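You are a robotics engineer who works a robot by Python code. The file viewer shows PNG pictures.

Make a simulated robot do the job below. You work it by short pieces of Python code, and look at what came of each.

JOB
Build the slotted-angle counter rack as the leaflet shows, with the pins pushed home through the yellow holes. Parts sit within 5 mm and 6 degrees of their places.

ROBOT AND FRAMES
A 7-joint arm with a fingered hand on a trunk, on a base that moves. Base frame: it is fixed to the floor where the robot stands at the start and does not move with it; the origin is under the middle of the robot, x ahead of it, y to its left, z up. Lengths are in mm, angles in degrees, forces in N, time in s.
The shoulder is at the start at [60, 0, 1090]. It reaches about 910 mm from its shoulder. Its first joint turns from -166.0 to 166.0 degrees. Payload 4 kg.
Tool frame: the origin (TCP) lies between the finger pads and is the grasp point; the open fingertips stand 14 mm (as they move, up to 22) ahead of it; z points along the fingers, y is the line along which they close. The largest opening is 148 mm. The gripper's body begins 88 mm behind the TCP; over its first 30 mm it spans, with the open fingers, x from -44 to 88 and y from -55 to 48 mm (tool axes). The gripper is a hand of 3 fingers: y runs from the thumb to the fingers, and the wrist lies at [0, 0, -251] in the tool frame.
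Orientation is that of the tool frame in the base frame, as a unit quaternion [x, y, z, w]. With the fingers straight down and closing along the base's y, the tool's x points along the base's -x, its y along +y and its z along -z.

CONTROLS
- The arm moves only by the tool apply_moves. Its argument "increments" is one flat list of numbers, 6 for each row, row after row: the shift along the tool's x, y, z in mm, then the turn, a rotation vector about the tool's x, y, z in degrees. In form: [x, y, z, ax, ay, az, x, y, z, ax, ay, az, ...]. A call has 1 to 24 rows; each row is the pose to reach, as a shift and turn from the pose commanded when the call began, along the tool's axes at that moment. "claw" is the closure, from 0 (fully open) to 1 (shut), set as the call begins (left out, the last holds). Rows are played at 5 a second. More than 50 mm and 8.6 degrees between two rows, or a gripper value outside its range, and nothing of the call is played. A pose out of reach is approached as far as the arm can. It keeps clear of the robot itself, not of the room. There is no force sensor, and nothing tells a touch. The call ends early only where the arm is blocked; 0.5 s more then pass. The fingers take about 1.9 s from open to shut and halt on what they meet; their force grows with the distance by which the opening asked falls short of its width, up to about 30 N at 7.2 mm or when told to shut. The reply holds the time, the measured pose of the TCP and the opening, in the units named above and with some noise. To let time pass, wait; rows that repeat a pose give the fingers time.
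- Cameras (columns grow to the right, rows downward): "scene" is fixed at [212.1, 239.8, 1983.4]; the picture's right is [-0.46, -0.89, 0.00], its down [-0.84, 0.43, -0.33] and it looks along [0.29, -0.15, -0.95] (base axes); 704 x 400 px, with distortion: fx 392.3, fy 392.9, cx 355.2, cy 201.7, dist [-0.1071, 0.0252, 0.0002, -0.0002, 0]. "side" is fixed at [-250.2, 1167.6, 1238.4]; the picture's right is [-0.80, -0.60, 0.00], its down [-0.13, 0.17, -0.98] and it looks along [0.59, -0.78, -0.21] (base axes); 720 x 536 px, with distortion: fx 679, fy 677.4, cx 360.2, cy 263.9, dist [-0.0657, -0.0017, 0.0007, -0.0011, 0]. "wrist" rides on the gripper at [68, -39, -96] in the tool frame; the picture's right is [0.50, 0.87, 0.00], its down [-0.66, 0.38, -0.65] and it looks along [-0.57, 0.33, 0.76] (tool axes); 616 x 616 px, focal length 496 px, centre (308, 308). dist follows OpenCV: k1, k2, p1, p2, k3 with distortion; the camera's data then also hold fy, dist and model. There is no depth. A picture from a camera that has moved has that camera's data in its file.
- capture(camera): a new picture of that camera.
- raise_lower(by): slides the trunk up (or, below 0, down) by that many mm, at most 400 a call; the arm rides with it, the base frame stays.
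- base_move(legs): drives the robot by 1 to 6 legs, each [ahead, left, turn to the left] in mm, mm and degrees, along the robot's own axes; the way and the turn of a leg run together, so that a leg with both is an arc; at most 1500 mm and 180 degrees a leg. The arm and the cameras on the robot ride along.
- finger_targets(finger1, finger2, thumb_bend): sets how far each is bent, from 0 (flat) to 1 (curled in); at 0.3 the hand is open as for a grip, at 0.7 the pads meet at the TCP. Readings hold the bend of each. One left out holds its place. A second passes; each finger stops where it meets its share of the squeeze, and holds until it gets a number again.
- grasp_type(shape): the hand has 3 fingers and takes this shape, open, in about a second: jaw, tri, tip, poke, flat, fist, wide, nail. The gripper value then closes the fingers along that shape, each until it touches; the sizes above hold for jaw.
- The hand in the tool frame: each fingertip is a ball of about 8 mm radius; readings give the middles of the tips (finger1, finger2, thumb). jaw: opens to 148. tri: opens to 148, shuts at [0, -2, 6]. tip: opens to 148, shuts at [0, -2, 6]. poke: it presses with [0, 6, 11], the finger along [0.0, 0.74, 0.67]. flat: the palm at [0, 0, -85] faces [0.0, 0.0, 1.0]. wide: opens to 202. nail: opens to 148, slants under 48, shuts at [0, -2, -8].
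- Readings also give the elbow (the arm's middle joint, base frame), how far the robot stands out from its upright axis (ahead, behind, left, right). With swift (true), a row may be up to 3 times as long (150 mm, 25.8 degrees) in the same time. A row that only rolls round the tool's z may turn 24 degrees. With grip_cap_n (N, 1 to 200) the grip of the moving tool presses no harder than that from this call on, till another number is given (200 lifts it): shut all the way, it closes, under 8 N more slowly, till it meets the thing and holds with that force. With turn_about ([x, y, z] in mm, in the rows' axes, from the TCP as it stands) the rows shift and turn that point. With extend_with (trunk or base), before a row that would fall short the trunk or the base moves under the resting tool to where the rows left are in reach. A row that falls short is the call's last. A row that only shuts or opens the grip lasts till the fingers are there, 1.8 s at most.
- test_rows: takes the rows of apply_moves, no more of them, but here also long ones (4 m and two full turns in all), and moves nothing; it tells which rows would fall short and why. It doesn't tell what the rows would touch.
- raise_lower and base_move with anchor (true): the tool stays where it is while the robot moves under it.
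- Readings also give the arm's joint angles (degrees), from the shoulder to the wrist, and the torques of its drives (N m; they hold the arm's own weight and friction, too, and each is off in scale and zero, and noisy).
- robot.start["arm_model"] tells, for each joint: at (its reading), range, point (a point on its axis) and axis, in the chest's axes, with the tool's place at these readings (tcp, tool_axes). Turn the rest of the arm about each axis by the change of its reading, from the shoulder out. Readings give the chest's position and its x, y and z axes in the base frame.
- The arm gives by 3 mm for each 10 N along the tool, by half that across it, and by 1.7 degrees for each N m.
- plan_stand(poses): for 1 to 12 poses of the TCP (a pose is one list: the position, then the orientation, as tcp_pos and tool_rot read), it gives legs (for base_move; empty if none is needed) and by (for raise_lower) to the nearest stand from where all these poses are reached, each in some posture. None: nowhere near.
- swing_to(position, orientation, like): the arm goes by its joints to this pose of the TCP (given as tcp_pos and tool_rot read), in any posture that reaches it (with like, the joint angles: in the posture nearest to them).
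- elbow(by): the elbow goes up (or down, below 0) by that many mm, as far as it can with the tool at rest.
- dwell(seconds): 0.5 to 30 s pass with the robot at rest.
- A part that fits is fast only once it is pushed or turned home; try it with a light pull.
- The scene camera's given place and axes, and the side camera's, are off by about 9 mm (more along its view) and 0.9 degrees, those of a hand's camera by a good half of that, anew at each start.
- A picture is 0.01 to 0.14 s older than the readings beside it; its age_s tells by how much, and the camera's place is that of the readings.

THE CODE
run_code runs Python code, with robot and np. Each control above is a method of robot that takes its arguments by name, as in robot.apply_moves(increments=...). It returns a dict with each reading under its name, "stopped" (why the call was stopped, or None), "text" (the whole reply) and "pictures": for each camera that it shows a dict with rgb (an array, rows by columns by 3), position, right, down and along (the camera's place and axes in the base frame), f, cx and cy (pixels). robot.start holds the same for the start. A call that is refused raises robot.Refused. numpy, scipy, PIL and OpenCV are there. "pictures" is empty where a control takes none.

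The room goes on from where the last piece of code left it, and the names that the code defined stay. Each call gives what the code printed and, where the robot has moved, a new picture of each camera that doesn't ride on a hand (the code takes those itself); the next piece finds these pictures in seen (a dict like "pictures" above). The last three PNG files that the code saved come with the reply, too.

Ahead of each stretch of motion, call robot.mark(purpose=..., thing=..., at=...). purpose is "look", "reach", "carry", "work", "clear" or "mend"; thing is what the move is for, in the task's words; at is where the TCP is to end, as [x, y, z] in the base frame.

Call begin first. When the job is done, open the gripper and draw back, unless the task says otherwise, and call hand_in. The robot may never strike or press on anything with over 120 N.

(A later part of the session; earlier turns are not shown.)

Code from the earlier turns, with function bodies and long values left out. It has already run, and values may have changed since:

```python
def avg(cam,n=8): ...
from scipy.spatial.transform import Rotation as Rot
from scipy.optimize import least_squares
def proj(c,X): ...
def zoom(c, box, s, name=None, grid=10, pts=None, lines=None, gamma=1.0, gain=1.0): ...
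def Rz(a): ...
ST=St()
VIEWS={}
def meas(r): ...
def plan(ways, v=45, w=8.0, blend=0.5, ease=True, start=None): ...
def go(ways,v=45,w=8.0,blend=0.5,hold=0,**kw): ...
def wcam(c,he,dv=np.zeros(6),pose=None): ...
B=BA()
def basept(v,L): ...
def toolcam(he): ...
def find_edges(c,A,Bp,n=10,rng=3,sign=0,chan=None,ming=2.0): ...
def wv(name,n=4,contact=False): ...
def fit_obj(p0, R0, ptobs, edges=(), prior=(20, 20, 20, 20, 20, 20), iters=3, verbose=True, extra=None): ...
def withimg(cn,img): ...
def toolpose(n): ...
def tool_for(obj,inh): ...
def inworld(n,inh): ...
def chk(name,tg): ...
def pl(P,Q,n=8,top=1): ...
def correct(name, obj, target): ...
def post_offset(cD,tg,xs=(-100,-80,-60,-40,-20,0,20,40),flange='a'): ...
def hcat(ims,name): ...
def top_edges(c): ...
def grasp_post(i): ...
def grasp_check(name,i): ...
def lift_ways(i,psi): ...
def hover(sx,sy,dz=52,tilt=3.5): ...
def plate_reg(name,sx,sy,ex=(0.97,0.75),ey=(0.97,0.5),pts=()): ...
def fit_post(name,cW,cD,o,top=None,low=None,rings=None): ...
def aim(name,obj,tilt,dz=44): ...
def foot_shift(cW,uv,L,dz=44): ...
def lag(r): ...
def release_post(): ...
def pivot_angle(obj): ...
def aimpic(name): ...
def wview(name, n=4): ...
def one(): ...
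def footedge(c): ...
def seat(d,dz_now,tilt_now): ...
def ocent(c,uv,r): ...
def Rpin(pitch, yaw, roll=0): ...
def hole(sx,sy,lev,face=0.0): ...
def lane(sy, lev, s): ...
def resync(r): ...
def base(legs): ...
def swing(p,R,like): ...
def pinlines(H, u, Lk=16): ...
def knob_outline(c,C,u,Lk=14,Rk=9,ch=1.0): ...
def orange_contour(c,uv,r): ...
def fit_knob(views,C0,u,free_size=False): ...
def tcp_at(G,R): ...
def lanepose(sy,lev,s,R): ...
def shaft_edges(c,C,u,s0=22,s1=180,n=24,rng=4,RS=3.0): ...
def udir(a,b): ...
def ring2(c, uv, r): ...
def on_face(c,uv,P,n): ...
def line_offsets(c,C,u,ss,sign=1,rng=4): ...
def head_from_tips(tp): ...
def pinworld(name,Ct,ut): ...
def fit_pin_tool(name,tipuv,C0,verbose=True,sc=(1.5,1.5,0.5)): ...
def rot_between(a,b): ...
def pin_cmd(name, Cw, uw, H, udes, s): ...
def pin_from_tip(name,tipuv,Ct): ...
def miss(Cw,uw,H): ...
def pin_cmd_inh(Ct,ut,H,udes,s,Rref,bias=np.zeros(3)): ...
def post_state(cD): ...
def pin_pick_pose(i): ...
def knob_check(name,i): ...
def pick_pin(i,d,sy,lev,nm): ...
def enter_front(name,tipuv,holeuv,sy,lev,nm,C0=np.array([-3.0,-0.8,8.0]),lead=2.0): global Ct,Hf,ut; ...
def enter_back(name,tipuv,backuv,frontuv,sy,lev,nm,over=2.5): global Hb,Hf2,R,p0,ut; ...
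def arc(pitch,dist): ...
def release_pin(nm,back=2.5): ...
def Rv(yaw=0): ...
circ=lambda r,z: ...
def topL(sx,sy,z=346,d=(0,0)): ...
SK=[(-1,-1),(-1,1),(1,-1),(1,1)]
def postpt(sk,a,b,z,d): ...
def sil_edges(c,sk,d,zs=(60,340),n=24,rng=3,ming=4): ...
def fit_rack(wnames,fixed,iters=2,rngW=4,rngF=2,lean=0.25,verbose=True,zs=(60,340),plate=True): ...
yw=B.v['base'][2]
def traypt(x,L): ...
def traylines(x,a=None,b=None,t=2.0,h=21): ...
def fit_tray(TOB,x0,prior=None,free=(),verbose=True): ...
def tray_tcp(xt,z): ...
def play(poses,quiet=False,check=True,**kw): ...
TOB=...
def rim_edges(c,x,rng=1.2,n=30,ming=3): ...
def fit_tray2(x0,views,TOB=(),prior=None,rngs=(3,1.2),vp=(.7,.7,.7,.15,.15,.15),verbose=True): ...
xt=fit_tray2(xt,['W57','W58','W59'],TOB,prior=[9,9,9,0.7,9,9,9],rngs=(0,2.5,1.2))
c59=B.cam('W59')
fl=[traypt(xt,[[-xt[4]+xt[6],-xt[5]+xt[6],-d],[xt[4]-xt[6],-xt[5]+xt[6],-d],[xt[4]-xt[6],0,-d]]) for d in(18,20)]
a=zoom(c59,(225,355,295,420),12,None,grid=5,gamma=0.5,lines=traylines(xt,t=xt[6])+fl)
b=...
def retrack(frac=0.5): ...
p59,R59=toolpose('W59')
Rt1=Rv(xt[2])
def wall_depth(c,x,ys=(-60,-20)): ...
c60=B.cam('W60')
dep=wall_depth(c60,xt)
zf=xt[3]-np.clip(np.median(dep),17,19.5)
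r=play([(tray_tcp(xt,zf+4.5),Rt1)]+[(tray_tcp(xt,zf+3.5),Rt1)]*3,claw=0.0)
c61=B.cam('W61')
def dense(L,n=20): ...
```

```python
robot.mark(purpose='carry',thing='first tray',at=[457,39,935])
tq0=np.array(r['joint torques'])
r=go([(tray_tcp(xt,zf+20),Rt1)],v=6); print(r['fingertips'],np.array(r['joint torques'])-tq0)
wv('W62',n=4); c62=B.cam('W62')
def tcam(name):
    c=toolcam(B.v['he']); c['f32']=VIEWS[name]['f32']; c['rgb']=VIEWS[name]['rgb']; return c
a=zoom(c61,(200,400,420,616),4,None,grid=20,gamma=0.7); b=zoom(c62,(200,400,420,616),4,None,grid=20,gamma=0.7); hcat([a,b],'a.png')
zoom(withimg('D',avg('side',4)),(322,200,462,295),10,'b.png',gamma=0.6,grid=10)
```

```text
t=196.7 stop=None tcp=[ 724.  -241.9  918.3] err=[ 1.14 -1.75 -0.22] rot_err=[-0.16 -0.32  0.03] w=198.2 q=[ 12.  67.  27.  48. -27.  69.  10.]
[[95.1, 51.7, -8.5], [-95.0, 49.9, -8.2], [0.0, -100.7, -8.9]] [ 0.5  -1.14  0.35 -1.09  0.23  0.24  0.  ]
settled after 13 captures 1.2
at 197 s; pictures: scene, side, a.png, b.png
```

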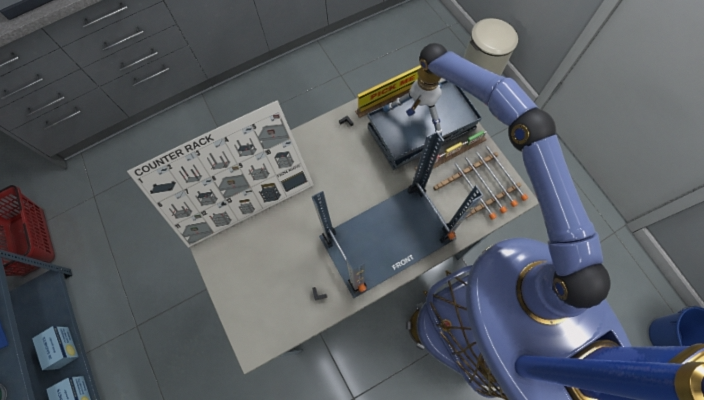

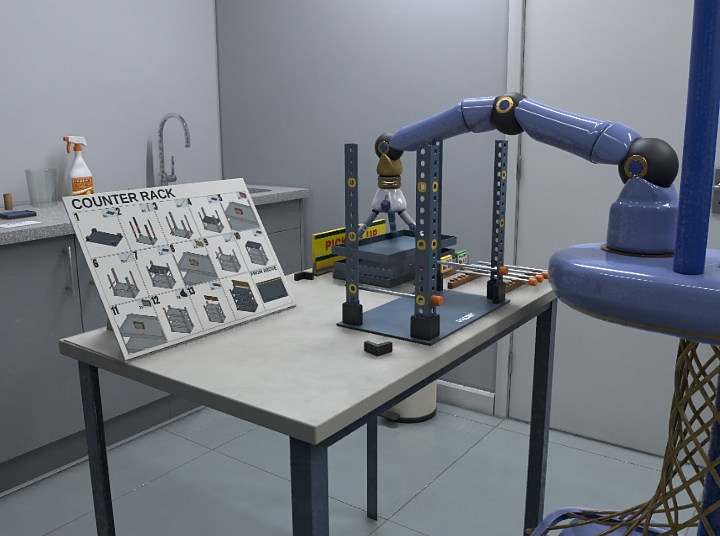

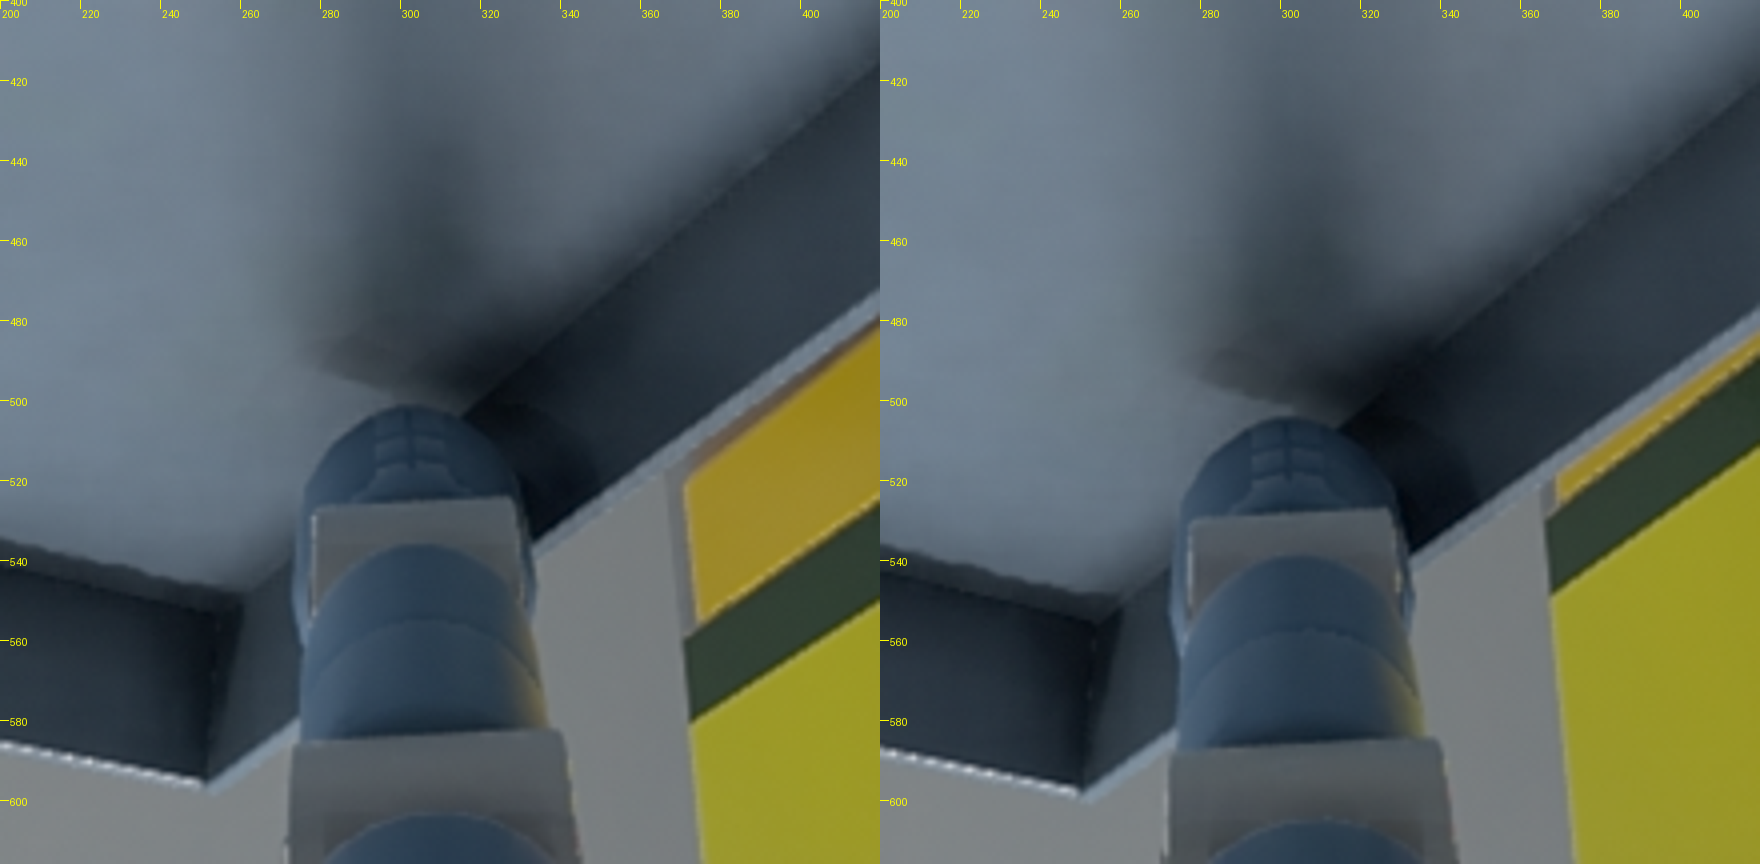

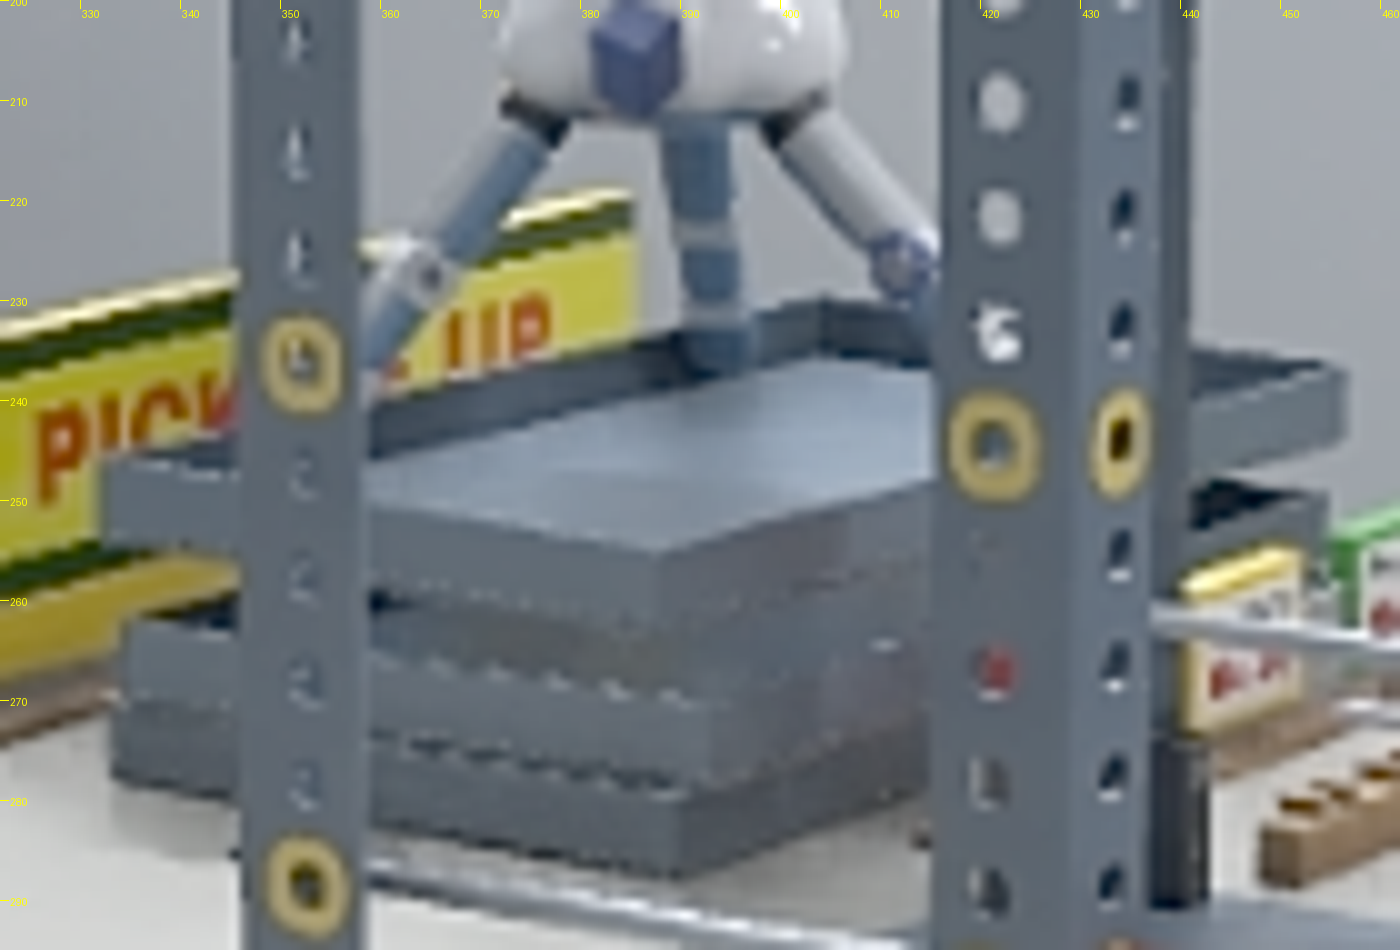

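```python
TA,TB,TT,TH,TD=85.8,155.7,2.1,21.8,17.5
def tray_edges_tool(c,inh):
    p,R=inh; a,b=TA-TT,TB-TT
    return [(c,[-20,-b,0],[a-3,-b,0],16,3,0.5,dict(sign=1,ming=3)),(c,[a,-60,0],[a,45,0],16,4,0.5,dict(sign=1,ming=3)),(c,[a,-b+2,0],[a,-b+22,0],4,3,0.7,dict(sign=1,ming=3)),(c,[a,-50,-TD],[a,30,-TD],10,4,1.2,dict(ming=0.5))]
def inhand_from(name,obj):
    p,R=toolpose(name); return R.T@(obj[0]-p),R.T@obj[1]
def fit_inhand(name,inh0,prior=(1.0,1.0,1.0,.3,.3,.3),verbose=True):
    c=tcam(name); return fit_obj(inh0[0],inh0[1],[],tray_edges_tool(c,inh0),prior=prior,iters=3,verbose=verbose)
def desc(inh): return np.round(inh[0],2),np.round(np.degrees(Rot.from_matrix(inh[1]@Rv(0)).as_rotvec()),2)
tray0=(np.array([xt[0],xt[1],xt[3]]),Rz(xt[2]))
i61=fit_inhand('W61',inhand_from('W61',tray0)); print(desc(inhand_from('W61',tray0)),desc(i61))
i62=fit_inhand('W62',i61); print(desc(i62))
def tray_goal(zb): return np.r_[basept(B.v,[0,0,0])[0][:2],zb+TH],Rz(B.v['base'][2])
ZP=1196.7
ph,Rh=tool_for(tray_goal(ZP+7),i62); print(ph)
ways=[(np.array([718,-245,985.]),Rt1),(np.array([665,-310,1130.]),Rt1),(np.array([590,-325,1245.]),Rt1),(ph+[20,-60,32],Rh),(ph+[0,0,16],Rh),(ph,Rh)]
ps=plan(ways,v=42,w=6,blend=0.6)
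for p,R in ps:
    o=p+R@i62[0]; print(np.round(p),'bottom',round(o[2]-TH),'front',round(o[0]-TA),'left',round(o[1]+TB))
```

```text
edge 15 mean 0.0 max 0.11
edge 13 mean -0.04 max 0.15
edge 4 mean 0.12 max 0.9
edge 10 mean 0.39 max 3.89
sd [0.91 0.54 0.39 0.11 0.14 0.18]
(array([  0.82, -24.94, -13.49]), array([-0.04,  0.04,  0.01])) (array([  1.04, -24.57, -14.07]), array([ 0.02,  0.15, -0.06]))
edge 15 mean 0.0 max 0.16
edge 13 mean -0.03 max 0.24
edge 4 mean 0.18 max 1.02
edge 10 mean 0.32 max 3.56
sd [0.91 0.57 0.4  0.11 0.15 0.19]
(array([  1.15, -24.23, -14.71]), array([-0.46,  0.38,  0.16]))
[ 456.11   37.82 1210.61]
[ 721. -242.  939.] bottom 932 front 611 left -84
[ 716. -247.  980.] bottom 973 front 606 left -90
[ 706. -260. 1018.] bottom 1011 front 596 left -103
[ 692. -276. 1055.] bottom 1048 front 582 left -119
[ 679. -292. 1091.] bottom 1084 front 569 left -135
[ 664. -306. 1127.] bottom 1120 front 554 left -149
[ 644. -314. 1163.] bottom 1156 front 534 left -157
[ 621. -319. 1198.] bottom 1190 front 511 left -161
[ 597. -318. 1231.] bottom 1224 front 487 left -161
[ 576. -287. 1244.] bottom 1237 front 466 left -130
[ 561. -248. 1244.] bottom 1237 front 451 left -91
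[ 546. -209. 1244.] bottom 1237 front 436 left -52
[ 532. -170. 1244.] bottom 1237 front 422 left -13
[ 517. -131. 1243.] bottom 1236 front 407 left 26
[ 502.  -91. 1243.] bottom 1236 front 392 left 65
[ 488.  -52. 1243.] bottom 1236 front 378 left 104
[ 473.  -13. 1239.] bottom 1232 front 363 left 143
[ 461.   24. 1225.] bottom 1218 front 351 left 180
[ 456.   38. 1211.] bottom 1204 front 346 left 194
at 197 s; pictures: none, as the robot has not moved
```

```python
retrack(0.4)
r=play(ps); print(r['fingertips'],r['elbow'])
wv('W63',n=4); i63=fit_inhand('W63',i62); print(desc(i63))
cS3=withimg('S',avg('scene',8)); cD3=withimg('D',avg('side',8))
def boxlines(obj,a=TA,b=TB,h=TH):
    p,R=obj; sq=lambda z:p+np.array([[-a,-b,z],[a,-b,z],[a,b,z],[-a,b,z],[-a,-b,z]])@R.T
    return [dense(sq(0)),dense(sq(-h))]
ob=inworld('W63',i63); print(ob[0],np.degrees(Rot.from_matrix(ob[1]).as_rotvec()))
zoom(cD3,(335,110,520,170),9.5,'a.png',gamma=0.7,grid=10)
zoom(cS3,(295,115,495,300),8,'b.png',gamma=0.7,grid=10)
```

```text
t=201.1 stop=None tcp=[ 456.4   38.5 1209.9] err=[ 0.29  0.68 -0.71] rot_err=[-0.43 -0.13 -0.01] w=198.8 q=[ -4.  20.  44.  81. -14.  85.  45.]
[[95.2, 54.8, -11.4], [-94.5, 54.7, -10.1], [0.5, -97.3, -9.2]] [227.2, -191.0, 1456.3]
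settled after 13 captures 11.7
edge 15 mean -0.0 max 0.15
edge 2 mean 0.6 max 1.86
edge 10 mean -0.05 max 2.59
sd [0.93 0.6  0.51 0.12 0.18 0.21]
(array([  1.14, -23.88, -14.8 ]), array([-1.52,  0.47,  0.35]))
[ 432.45   38.64 1225.2 ] [-0.1  -1.13  1.61]
at 201 s; pictures: scene, side, a.png, b.png
```

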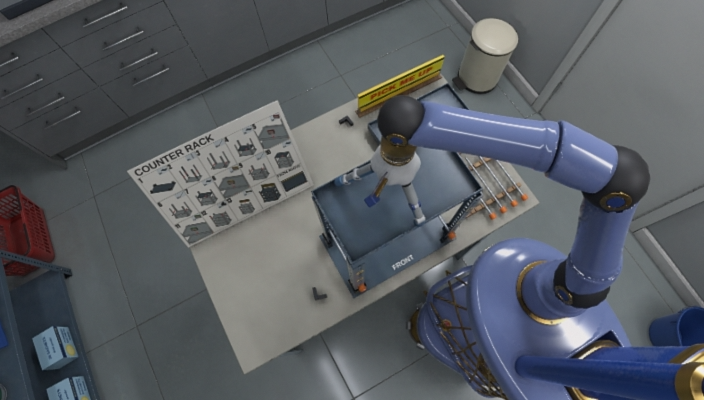

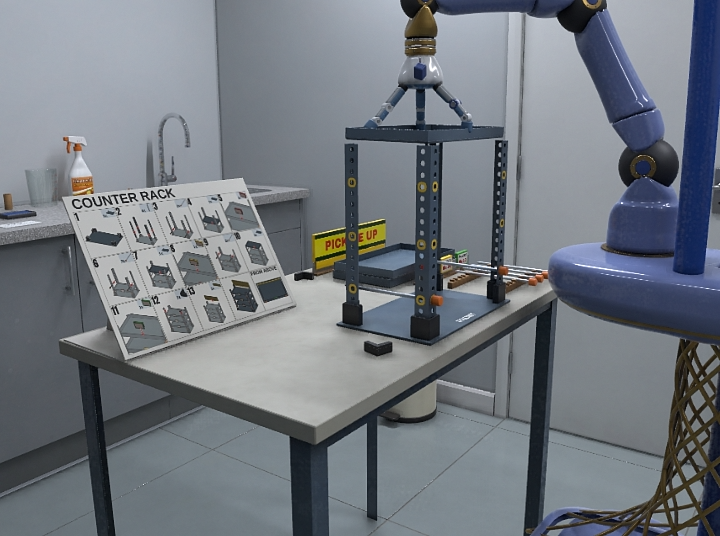

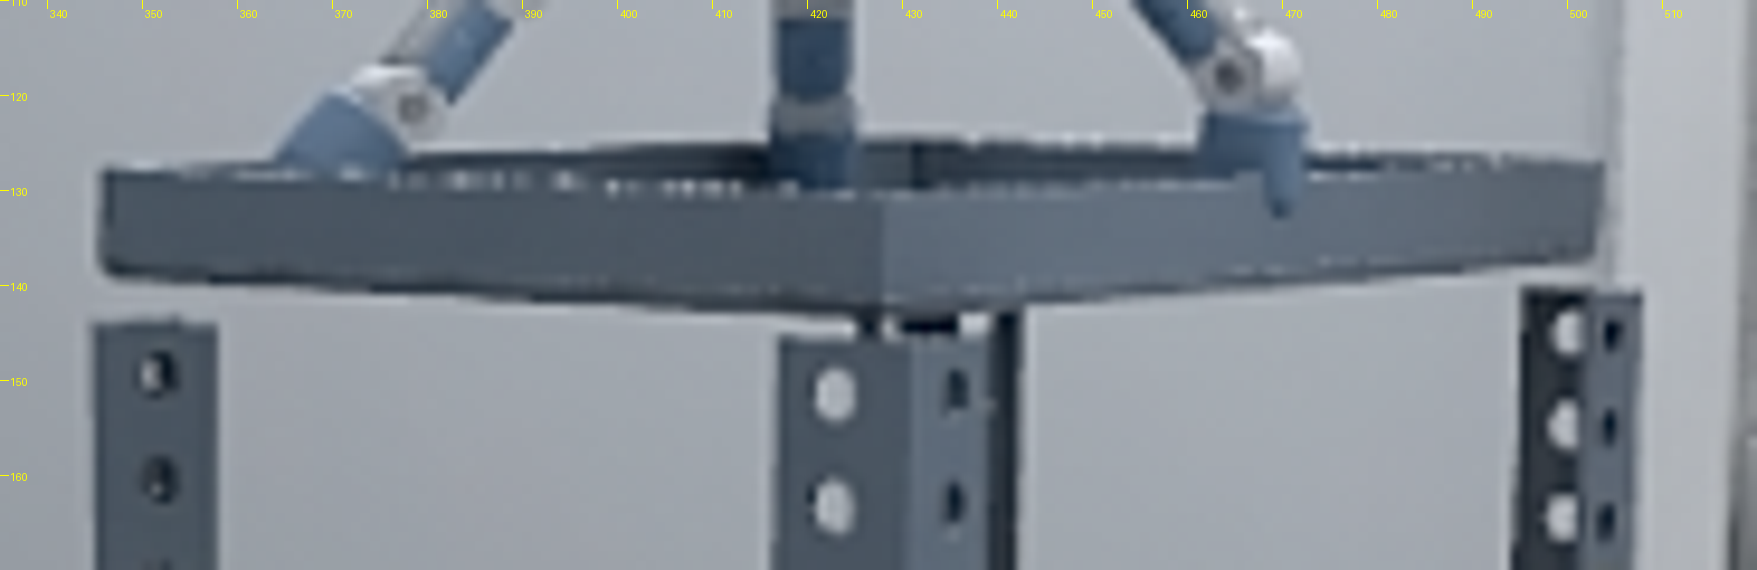

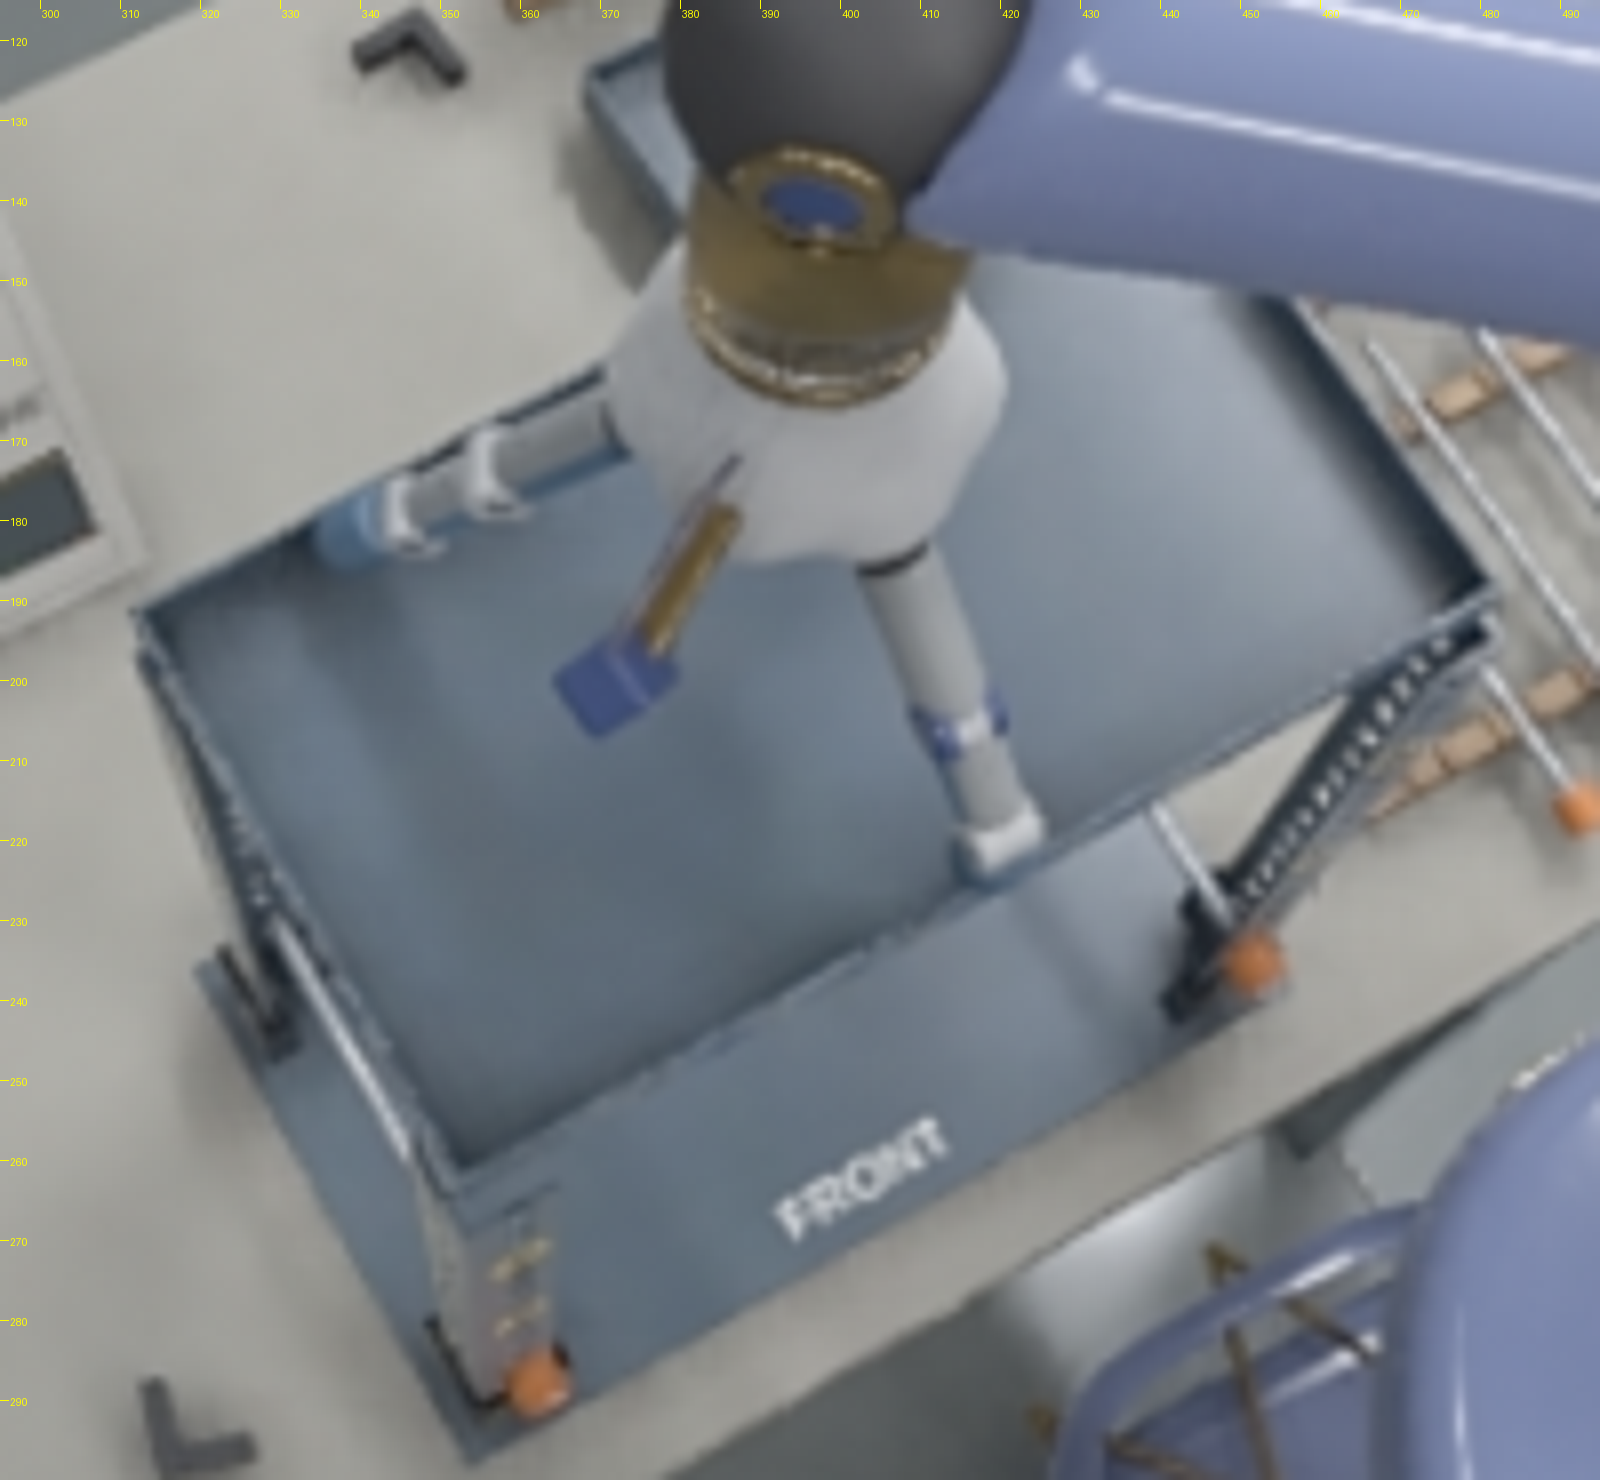

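```python
wv('W63',n=4); print(robot.capture(camera='wrist')['text'])
c=tcam('W63')
i63g=(i62[0]+[0,3.5,0],i62[1])
def inl(inh,z=0): 
    a,b=TA-TT,TB-TT; return [inh[0]+dense(np.array([[-30,-b,z],[a,-b,z],[a,60,z]]))@inh[1].T]
i63=fit_inhand('W63',i63g,prior=(1.5,2.5,1.5,.6,.6,.6)); print(desc(i63))
zoom(c,(0,250,616,616),2.8,'a.png',grid=50,gamma=0.7,lines=inl(i63)+inl(i63,-TD))
ob=inworld('W63',i63); print(ob[0],np.degrees(Rot.from_matrix(ob[1]).as_rotvec()))
zoom(cD3,(335,110,520,170),9.5,'b.png',gamma=0.7,grid=10,lines=boxlines(ob)+[topL(*sk) for sk in SK])
zoom(cS3,(295,135,495,280),8,'c.png',gamma=0.7,grid=10,lines=boxlines(ob)[:1]+[topL(*sk) for sk in SK])
```

```text
settled after 5 captures 3.4
taken
edge 15 mean 0.0 max 0.14
edge 2 mean -0.57 max 0.59
edge 10 mean 0.32 max 2.26
sd [1.54 1.17 0.93 0.16 0.33 0.37]
(array([  1.99, -21.07, -14.1 ]), array([-1.7 ,  0.06, -0.08]))
[ 435.22   39.58 1224.48] [-0.5  -1.32  2.04]
at 201 s; pictures: a.png, b.png, c.png
```

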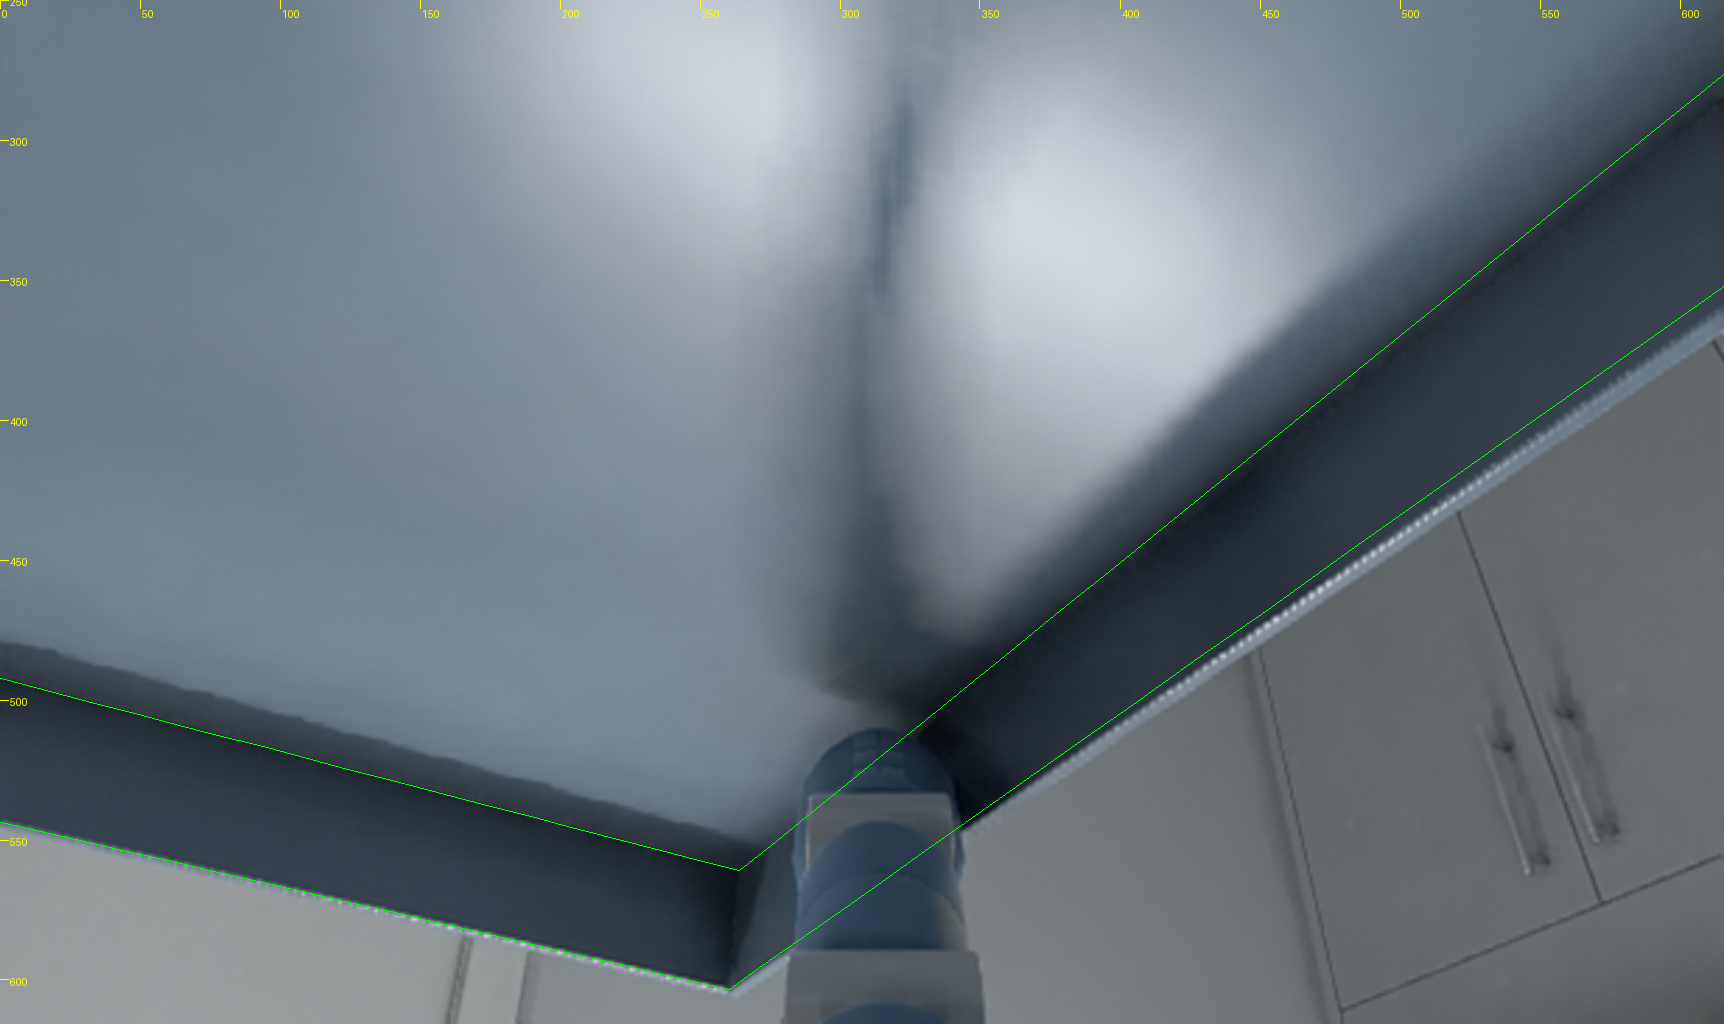

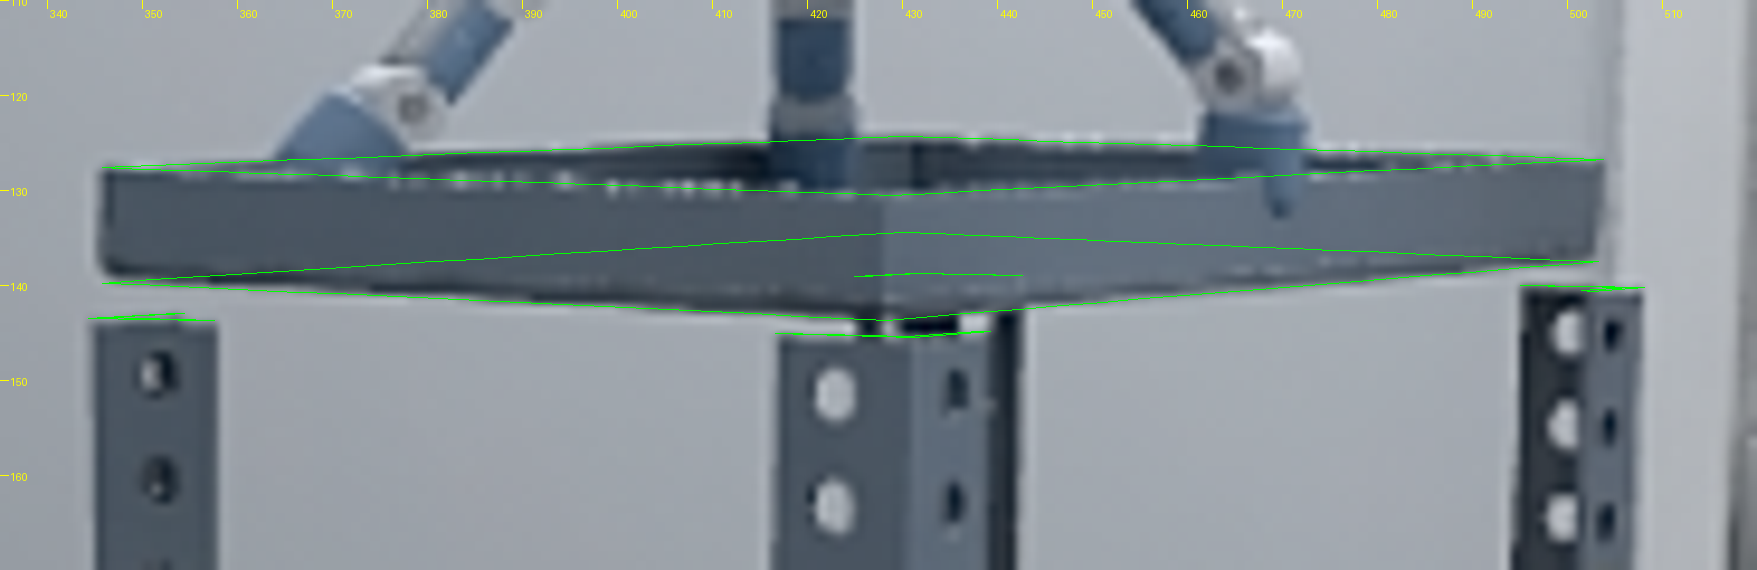

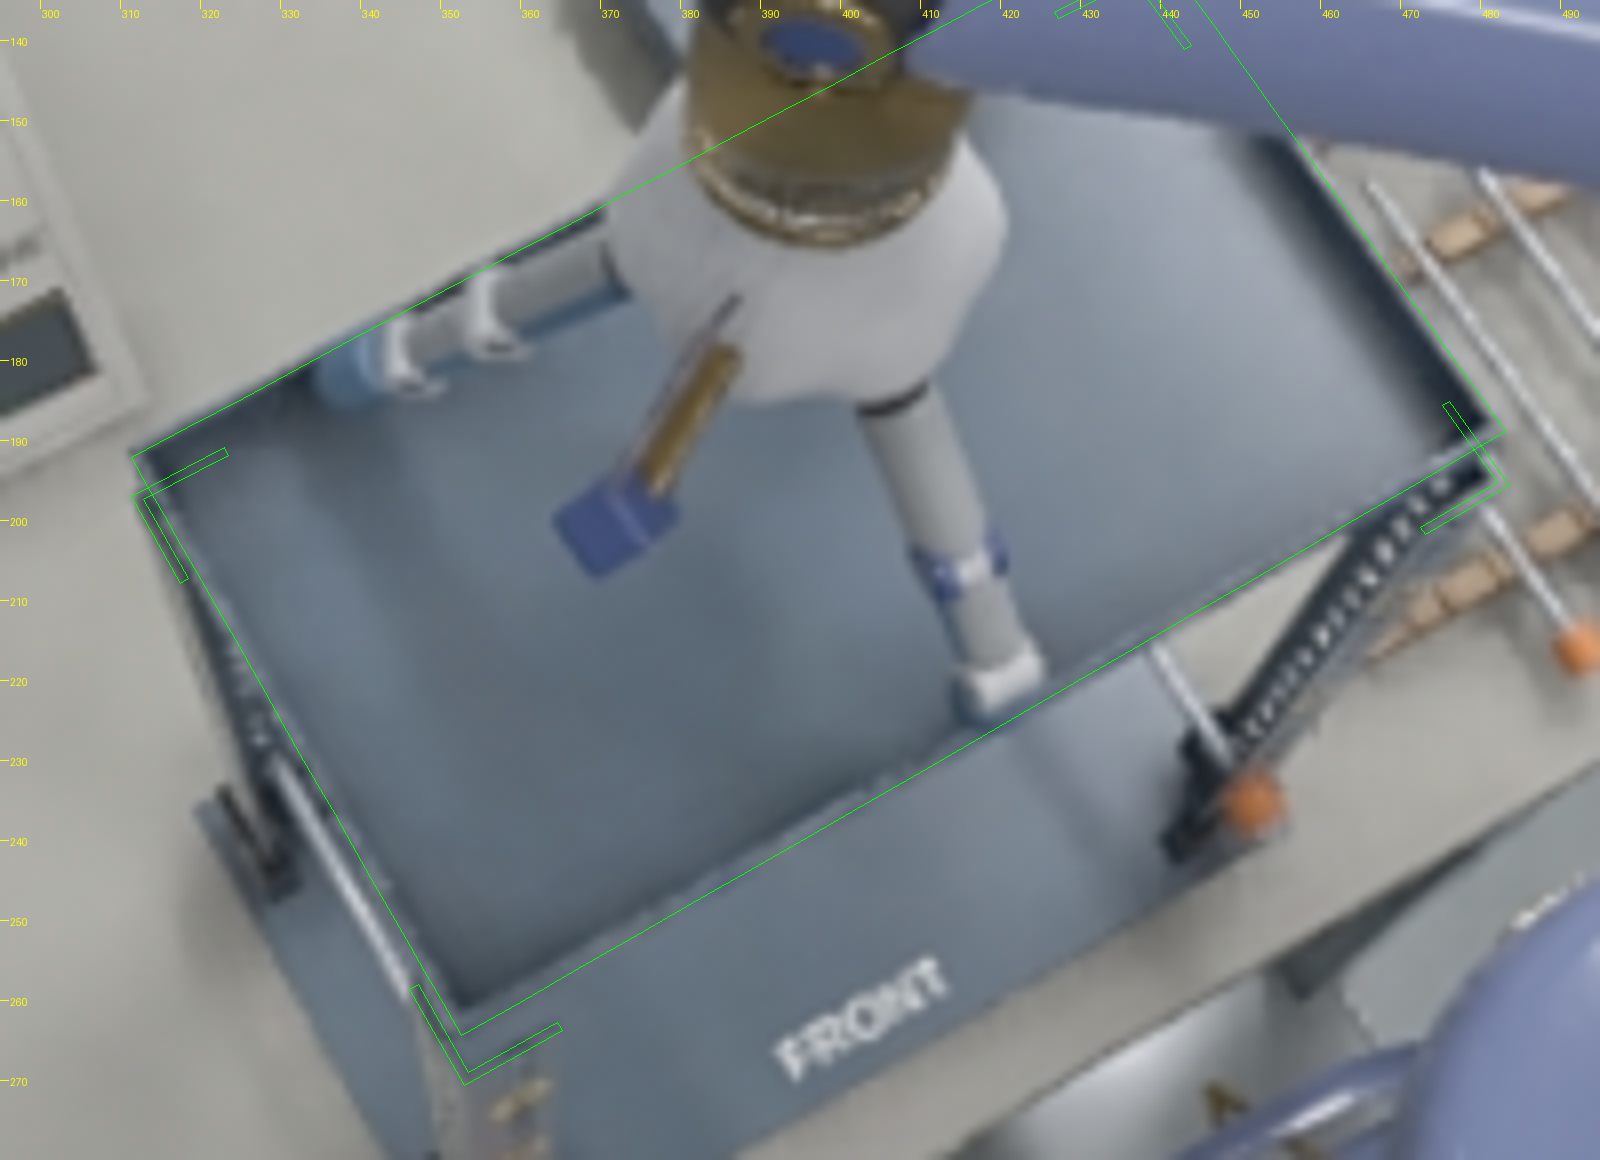

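```python
def fit_inhand(name,inh0,prior=(1.5,2.5,1.5,.6,.6,.6),verbose=True):
    c=tcam(name); a,b=TA-TT,TB-TT
    E=[(c,[-20,-b,0],[a-3,-b,0],16,10,0.5,dict(sign=1,ming=6)),(c,[a,-60,0],[a,45,0],16,22,0.5,dict(sign=1,ming=6))]
    pts=[]
    p,R=fit_obj(inh0[0],inh0[1],[],E,prior=prior,iters=1,verbose=False)
    # second pass, narrow
    E2=[(c,[-20,-b,0],[a-3,-b,0],16,2,0.4,dict(sign=1,ming=3)),(c,[a,-60,0],[a,45,0],16,2,0.4,dict(sign=1,ming=3)),(c,[a,-b+3,0],[a,-b+22,0],4,2,0.7,dict(sign=1,ming=3))]
    return fit_obj(p,R,[],E2,prior=prior,iters=2,verbose=verbose),E2
def fit_hover(name,inh0,cD,cS,verbose=True):
    (p,R),E2=fit_inhand(name,inh0,verbose=False); inh=(p,R); c=tcam(name)
    W=[]
    for _,A_,B_,n,rg,sg,kw in E2:
        A_=np.array(A_,float);B_=np.array(B_,float); f=find_edges(c,p+R@A_,p+R@B_,n,rg,**kw)
        if f: W.append((np.array([A_+(B_-A_)*k[0] for k in f]),np.array([k[1] for k in f]),np.array([k[2] for k in f]),sg))
    pt,Rt=toolpose(name); ob=inworld(name,inh)
    a,b=TA,TB
    FE=[(cD,[a,b,-4],[a,b,-16],4,.25),(cD,[-a,-b,-4],[-a,-b,-16],4,.25),(cD,[-a,b,-4],[-a,b,-16],4,.35),
        (cD,[a-10,b,-TH],[-a+30,b,-TH],10,.7),(cD,[-a,b-50,-TH],[-a,-b+30,-TH],12,.7),
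        (cS,[a,b-6,0],[a,b-40,0],6,.6),(cS,[a-TT-0,-b+TT,0],[-a+8,-b+TT,0],14,.9),(cS,[a-50,b,0],[0,b,0],0,.8)]
    x=np.zeros(12)
    def poses(x):
        Rw=Rot.from_rotvec(np.radians(x[3:6])).as_matrix()@ob[1]; pw=ob[0]+x[:3]
        R2=Rot.from_rotvec(np.radians(x[9:12])).as_matrix()@Rt; p2=pt+x[6:9]
        return (pw,Rw),(R2.T@(pw-p2),R2.T@Rw)
    for it in range(2):
        (pw,Rw),_=poses(x); F=[]
        for cc,A_,B_,n,sg in FE:
            if n==0: continue
            A_=np.array(A_,float);B_=np.array(B_,float); f=find_edges(cc,pw+Rw@A_,pw+Rw@B_,n,2.0 if it==0 else 1.2,ming=2)
            if f: F.append((cc,np.array([A_+(B_-A_)*k[0] for k in f]),np.array([k[1] for k in f]),np.array([k[2] for k in f]),sg))
        def res(x,det=False):
            (pw,Rw),(pi,Ri)=poses(x); o=[x[6:]/[.8,.8,.8,.2,.2,.2],(pi-inh0[0])/[1.0,3,1.5],np.degrees(Rot.from_matrix(Ri@inh0[1].T).as_rotvec())/[1.5,.8,.6]]
            for L,P,N,sg in W:
                e=((proj(c,pi+L@Ri.T)-P)*N).sum(1); o.append(e/sg)
            for cc,L,P,N,sg in F:
                e=((proj(cc,pw+L@Rw.T)-P)*N).sum(1); o.append(e/sg/1.5)
                if det: print('D' if cc is cD else 'S',L[0].round(0),len(e),np.median(e).round(2),end=' | ')
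            return np.concatenate(o)
        r=least_squares(res,x,loss='soft_l1'); x=r.x
    if verbose: res(x,True); print('\nsd',np.sqrt(np.diag(np.linalg.inv(r.jac.T@r.jac)))[:6],'tool delta',x[6:])
    ob,inh=poses(x); g=tray_goal(ZP); print('tray rel. rack: xy',Rz(yw).T@(ob[0]-g[0]),'rot',np.degrees(Rot.from_matrix(g[1].T@ob[1]).as_rotvec()),'in hand',desc(inh))
    print('bottom corners rel. nominal',[np.round(Rz(yw).T@(ob[0]+ob[1]@[sx*a,sy*b,-TH]-g[0]-g[1]@[sx*a,sy*b,-TH]),1).tolist() for sx,sy in SK])
    return ob,inh
ob,i63=fit_hover('W63',(i62[0]+[0,4,0],i62[1]),cD3,cS3)
zoom(c,(0,250,616,616),2.8,'a.png',grid=50,gamma=0.7,lines=inl(i63)+inl(i63,-TD))
vl=[ob[0]+np.array([[sx*TA,sy*TB,3],[sx*TA,sy*TB,-TH-3]])@ob[1].T for sx,sy in SK]+[postpt(sk,90.1,160.2,np.array([320.,349]),(0,0)) for sk in SK]
hcat([zoom(cD3,b_,18,None,gamma=0.7,grid=5,lines=vl) for b_ in[(336,120,366,155),(414,120,444,155),(485,120,515,155)]],'b.png')
zoom(cS3,(295,135,495,280),8,'c.png',gamma=0.7,grid=10,lines=boxlines(ob)[:1]+[topL(*sk) for sk in SK])
```

```text
D [ 86. 156.  -4.] 4 -0.18 | D [ -86. -156.   -4.] 4 0.26 | D [-86. 156.  -4.] 4 0.08 | D [ 76. 156. -22.] 10 -0.01 | D [-86.  85. -22.] 11 -0.12 | S [ 86. 150.   0.] 6 -0.07 | S [  84. -154.    0.] 10 0.09 | 
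sd [0.51 0.71 0.45 0.17 0.2  0.12] tool delta [-1.02 -0.13 -0.41 -0.07 -0.05 -0.06]
tray rel. rack: xy [3.96 0.52 5.96] rot [-0.36 -1.27 -0.06] in hand (array([  1.32, -19.37, -14.51]), array([-1.62,  0.29,  0.16]))
bottom corners rel. nominal [[4.3, 0.5, 5.0], [4.6, 0.5, 3.1], [4.3, 0.3, 8.9], [4.6, 0.3, 6.9]]
at 201 s; pictures: a.png, b.png, c.png
```

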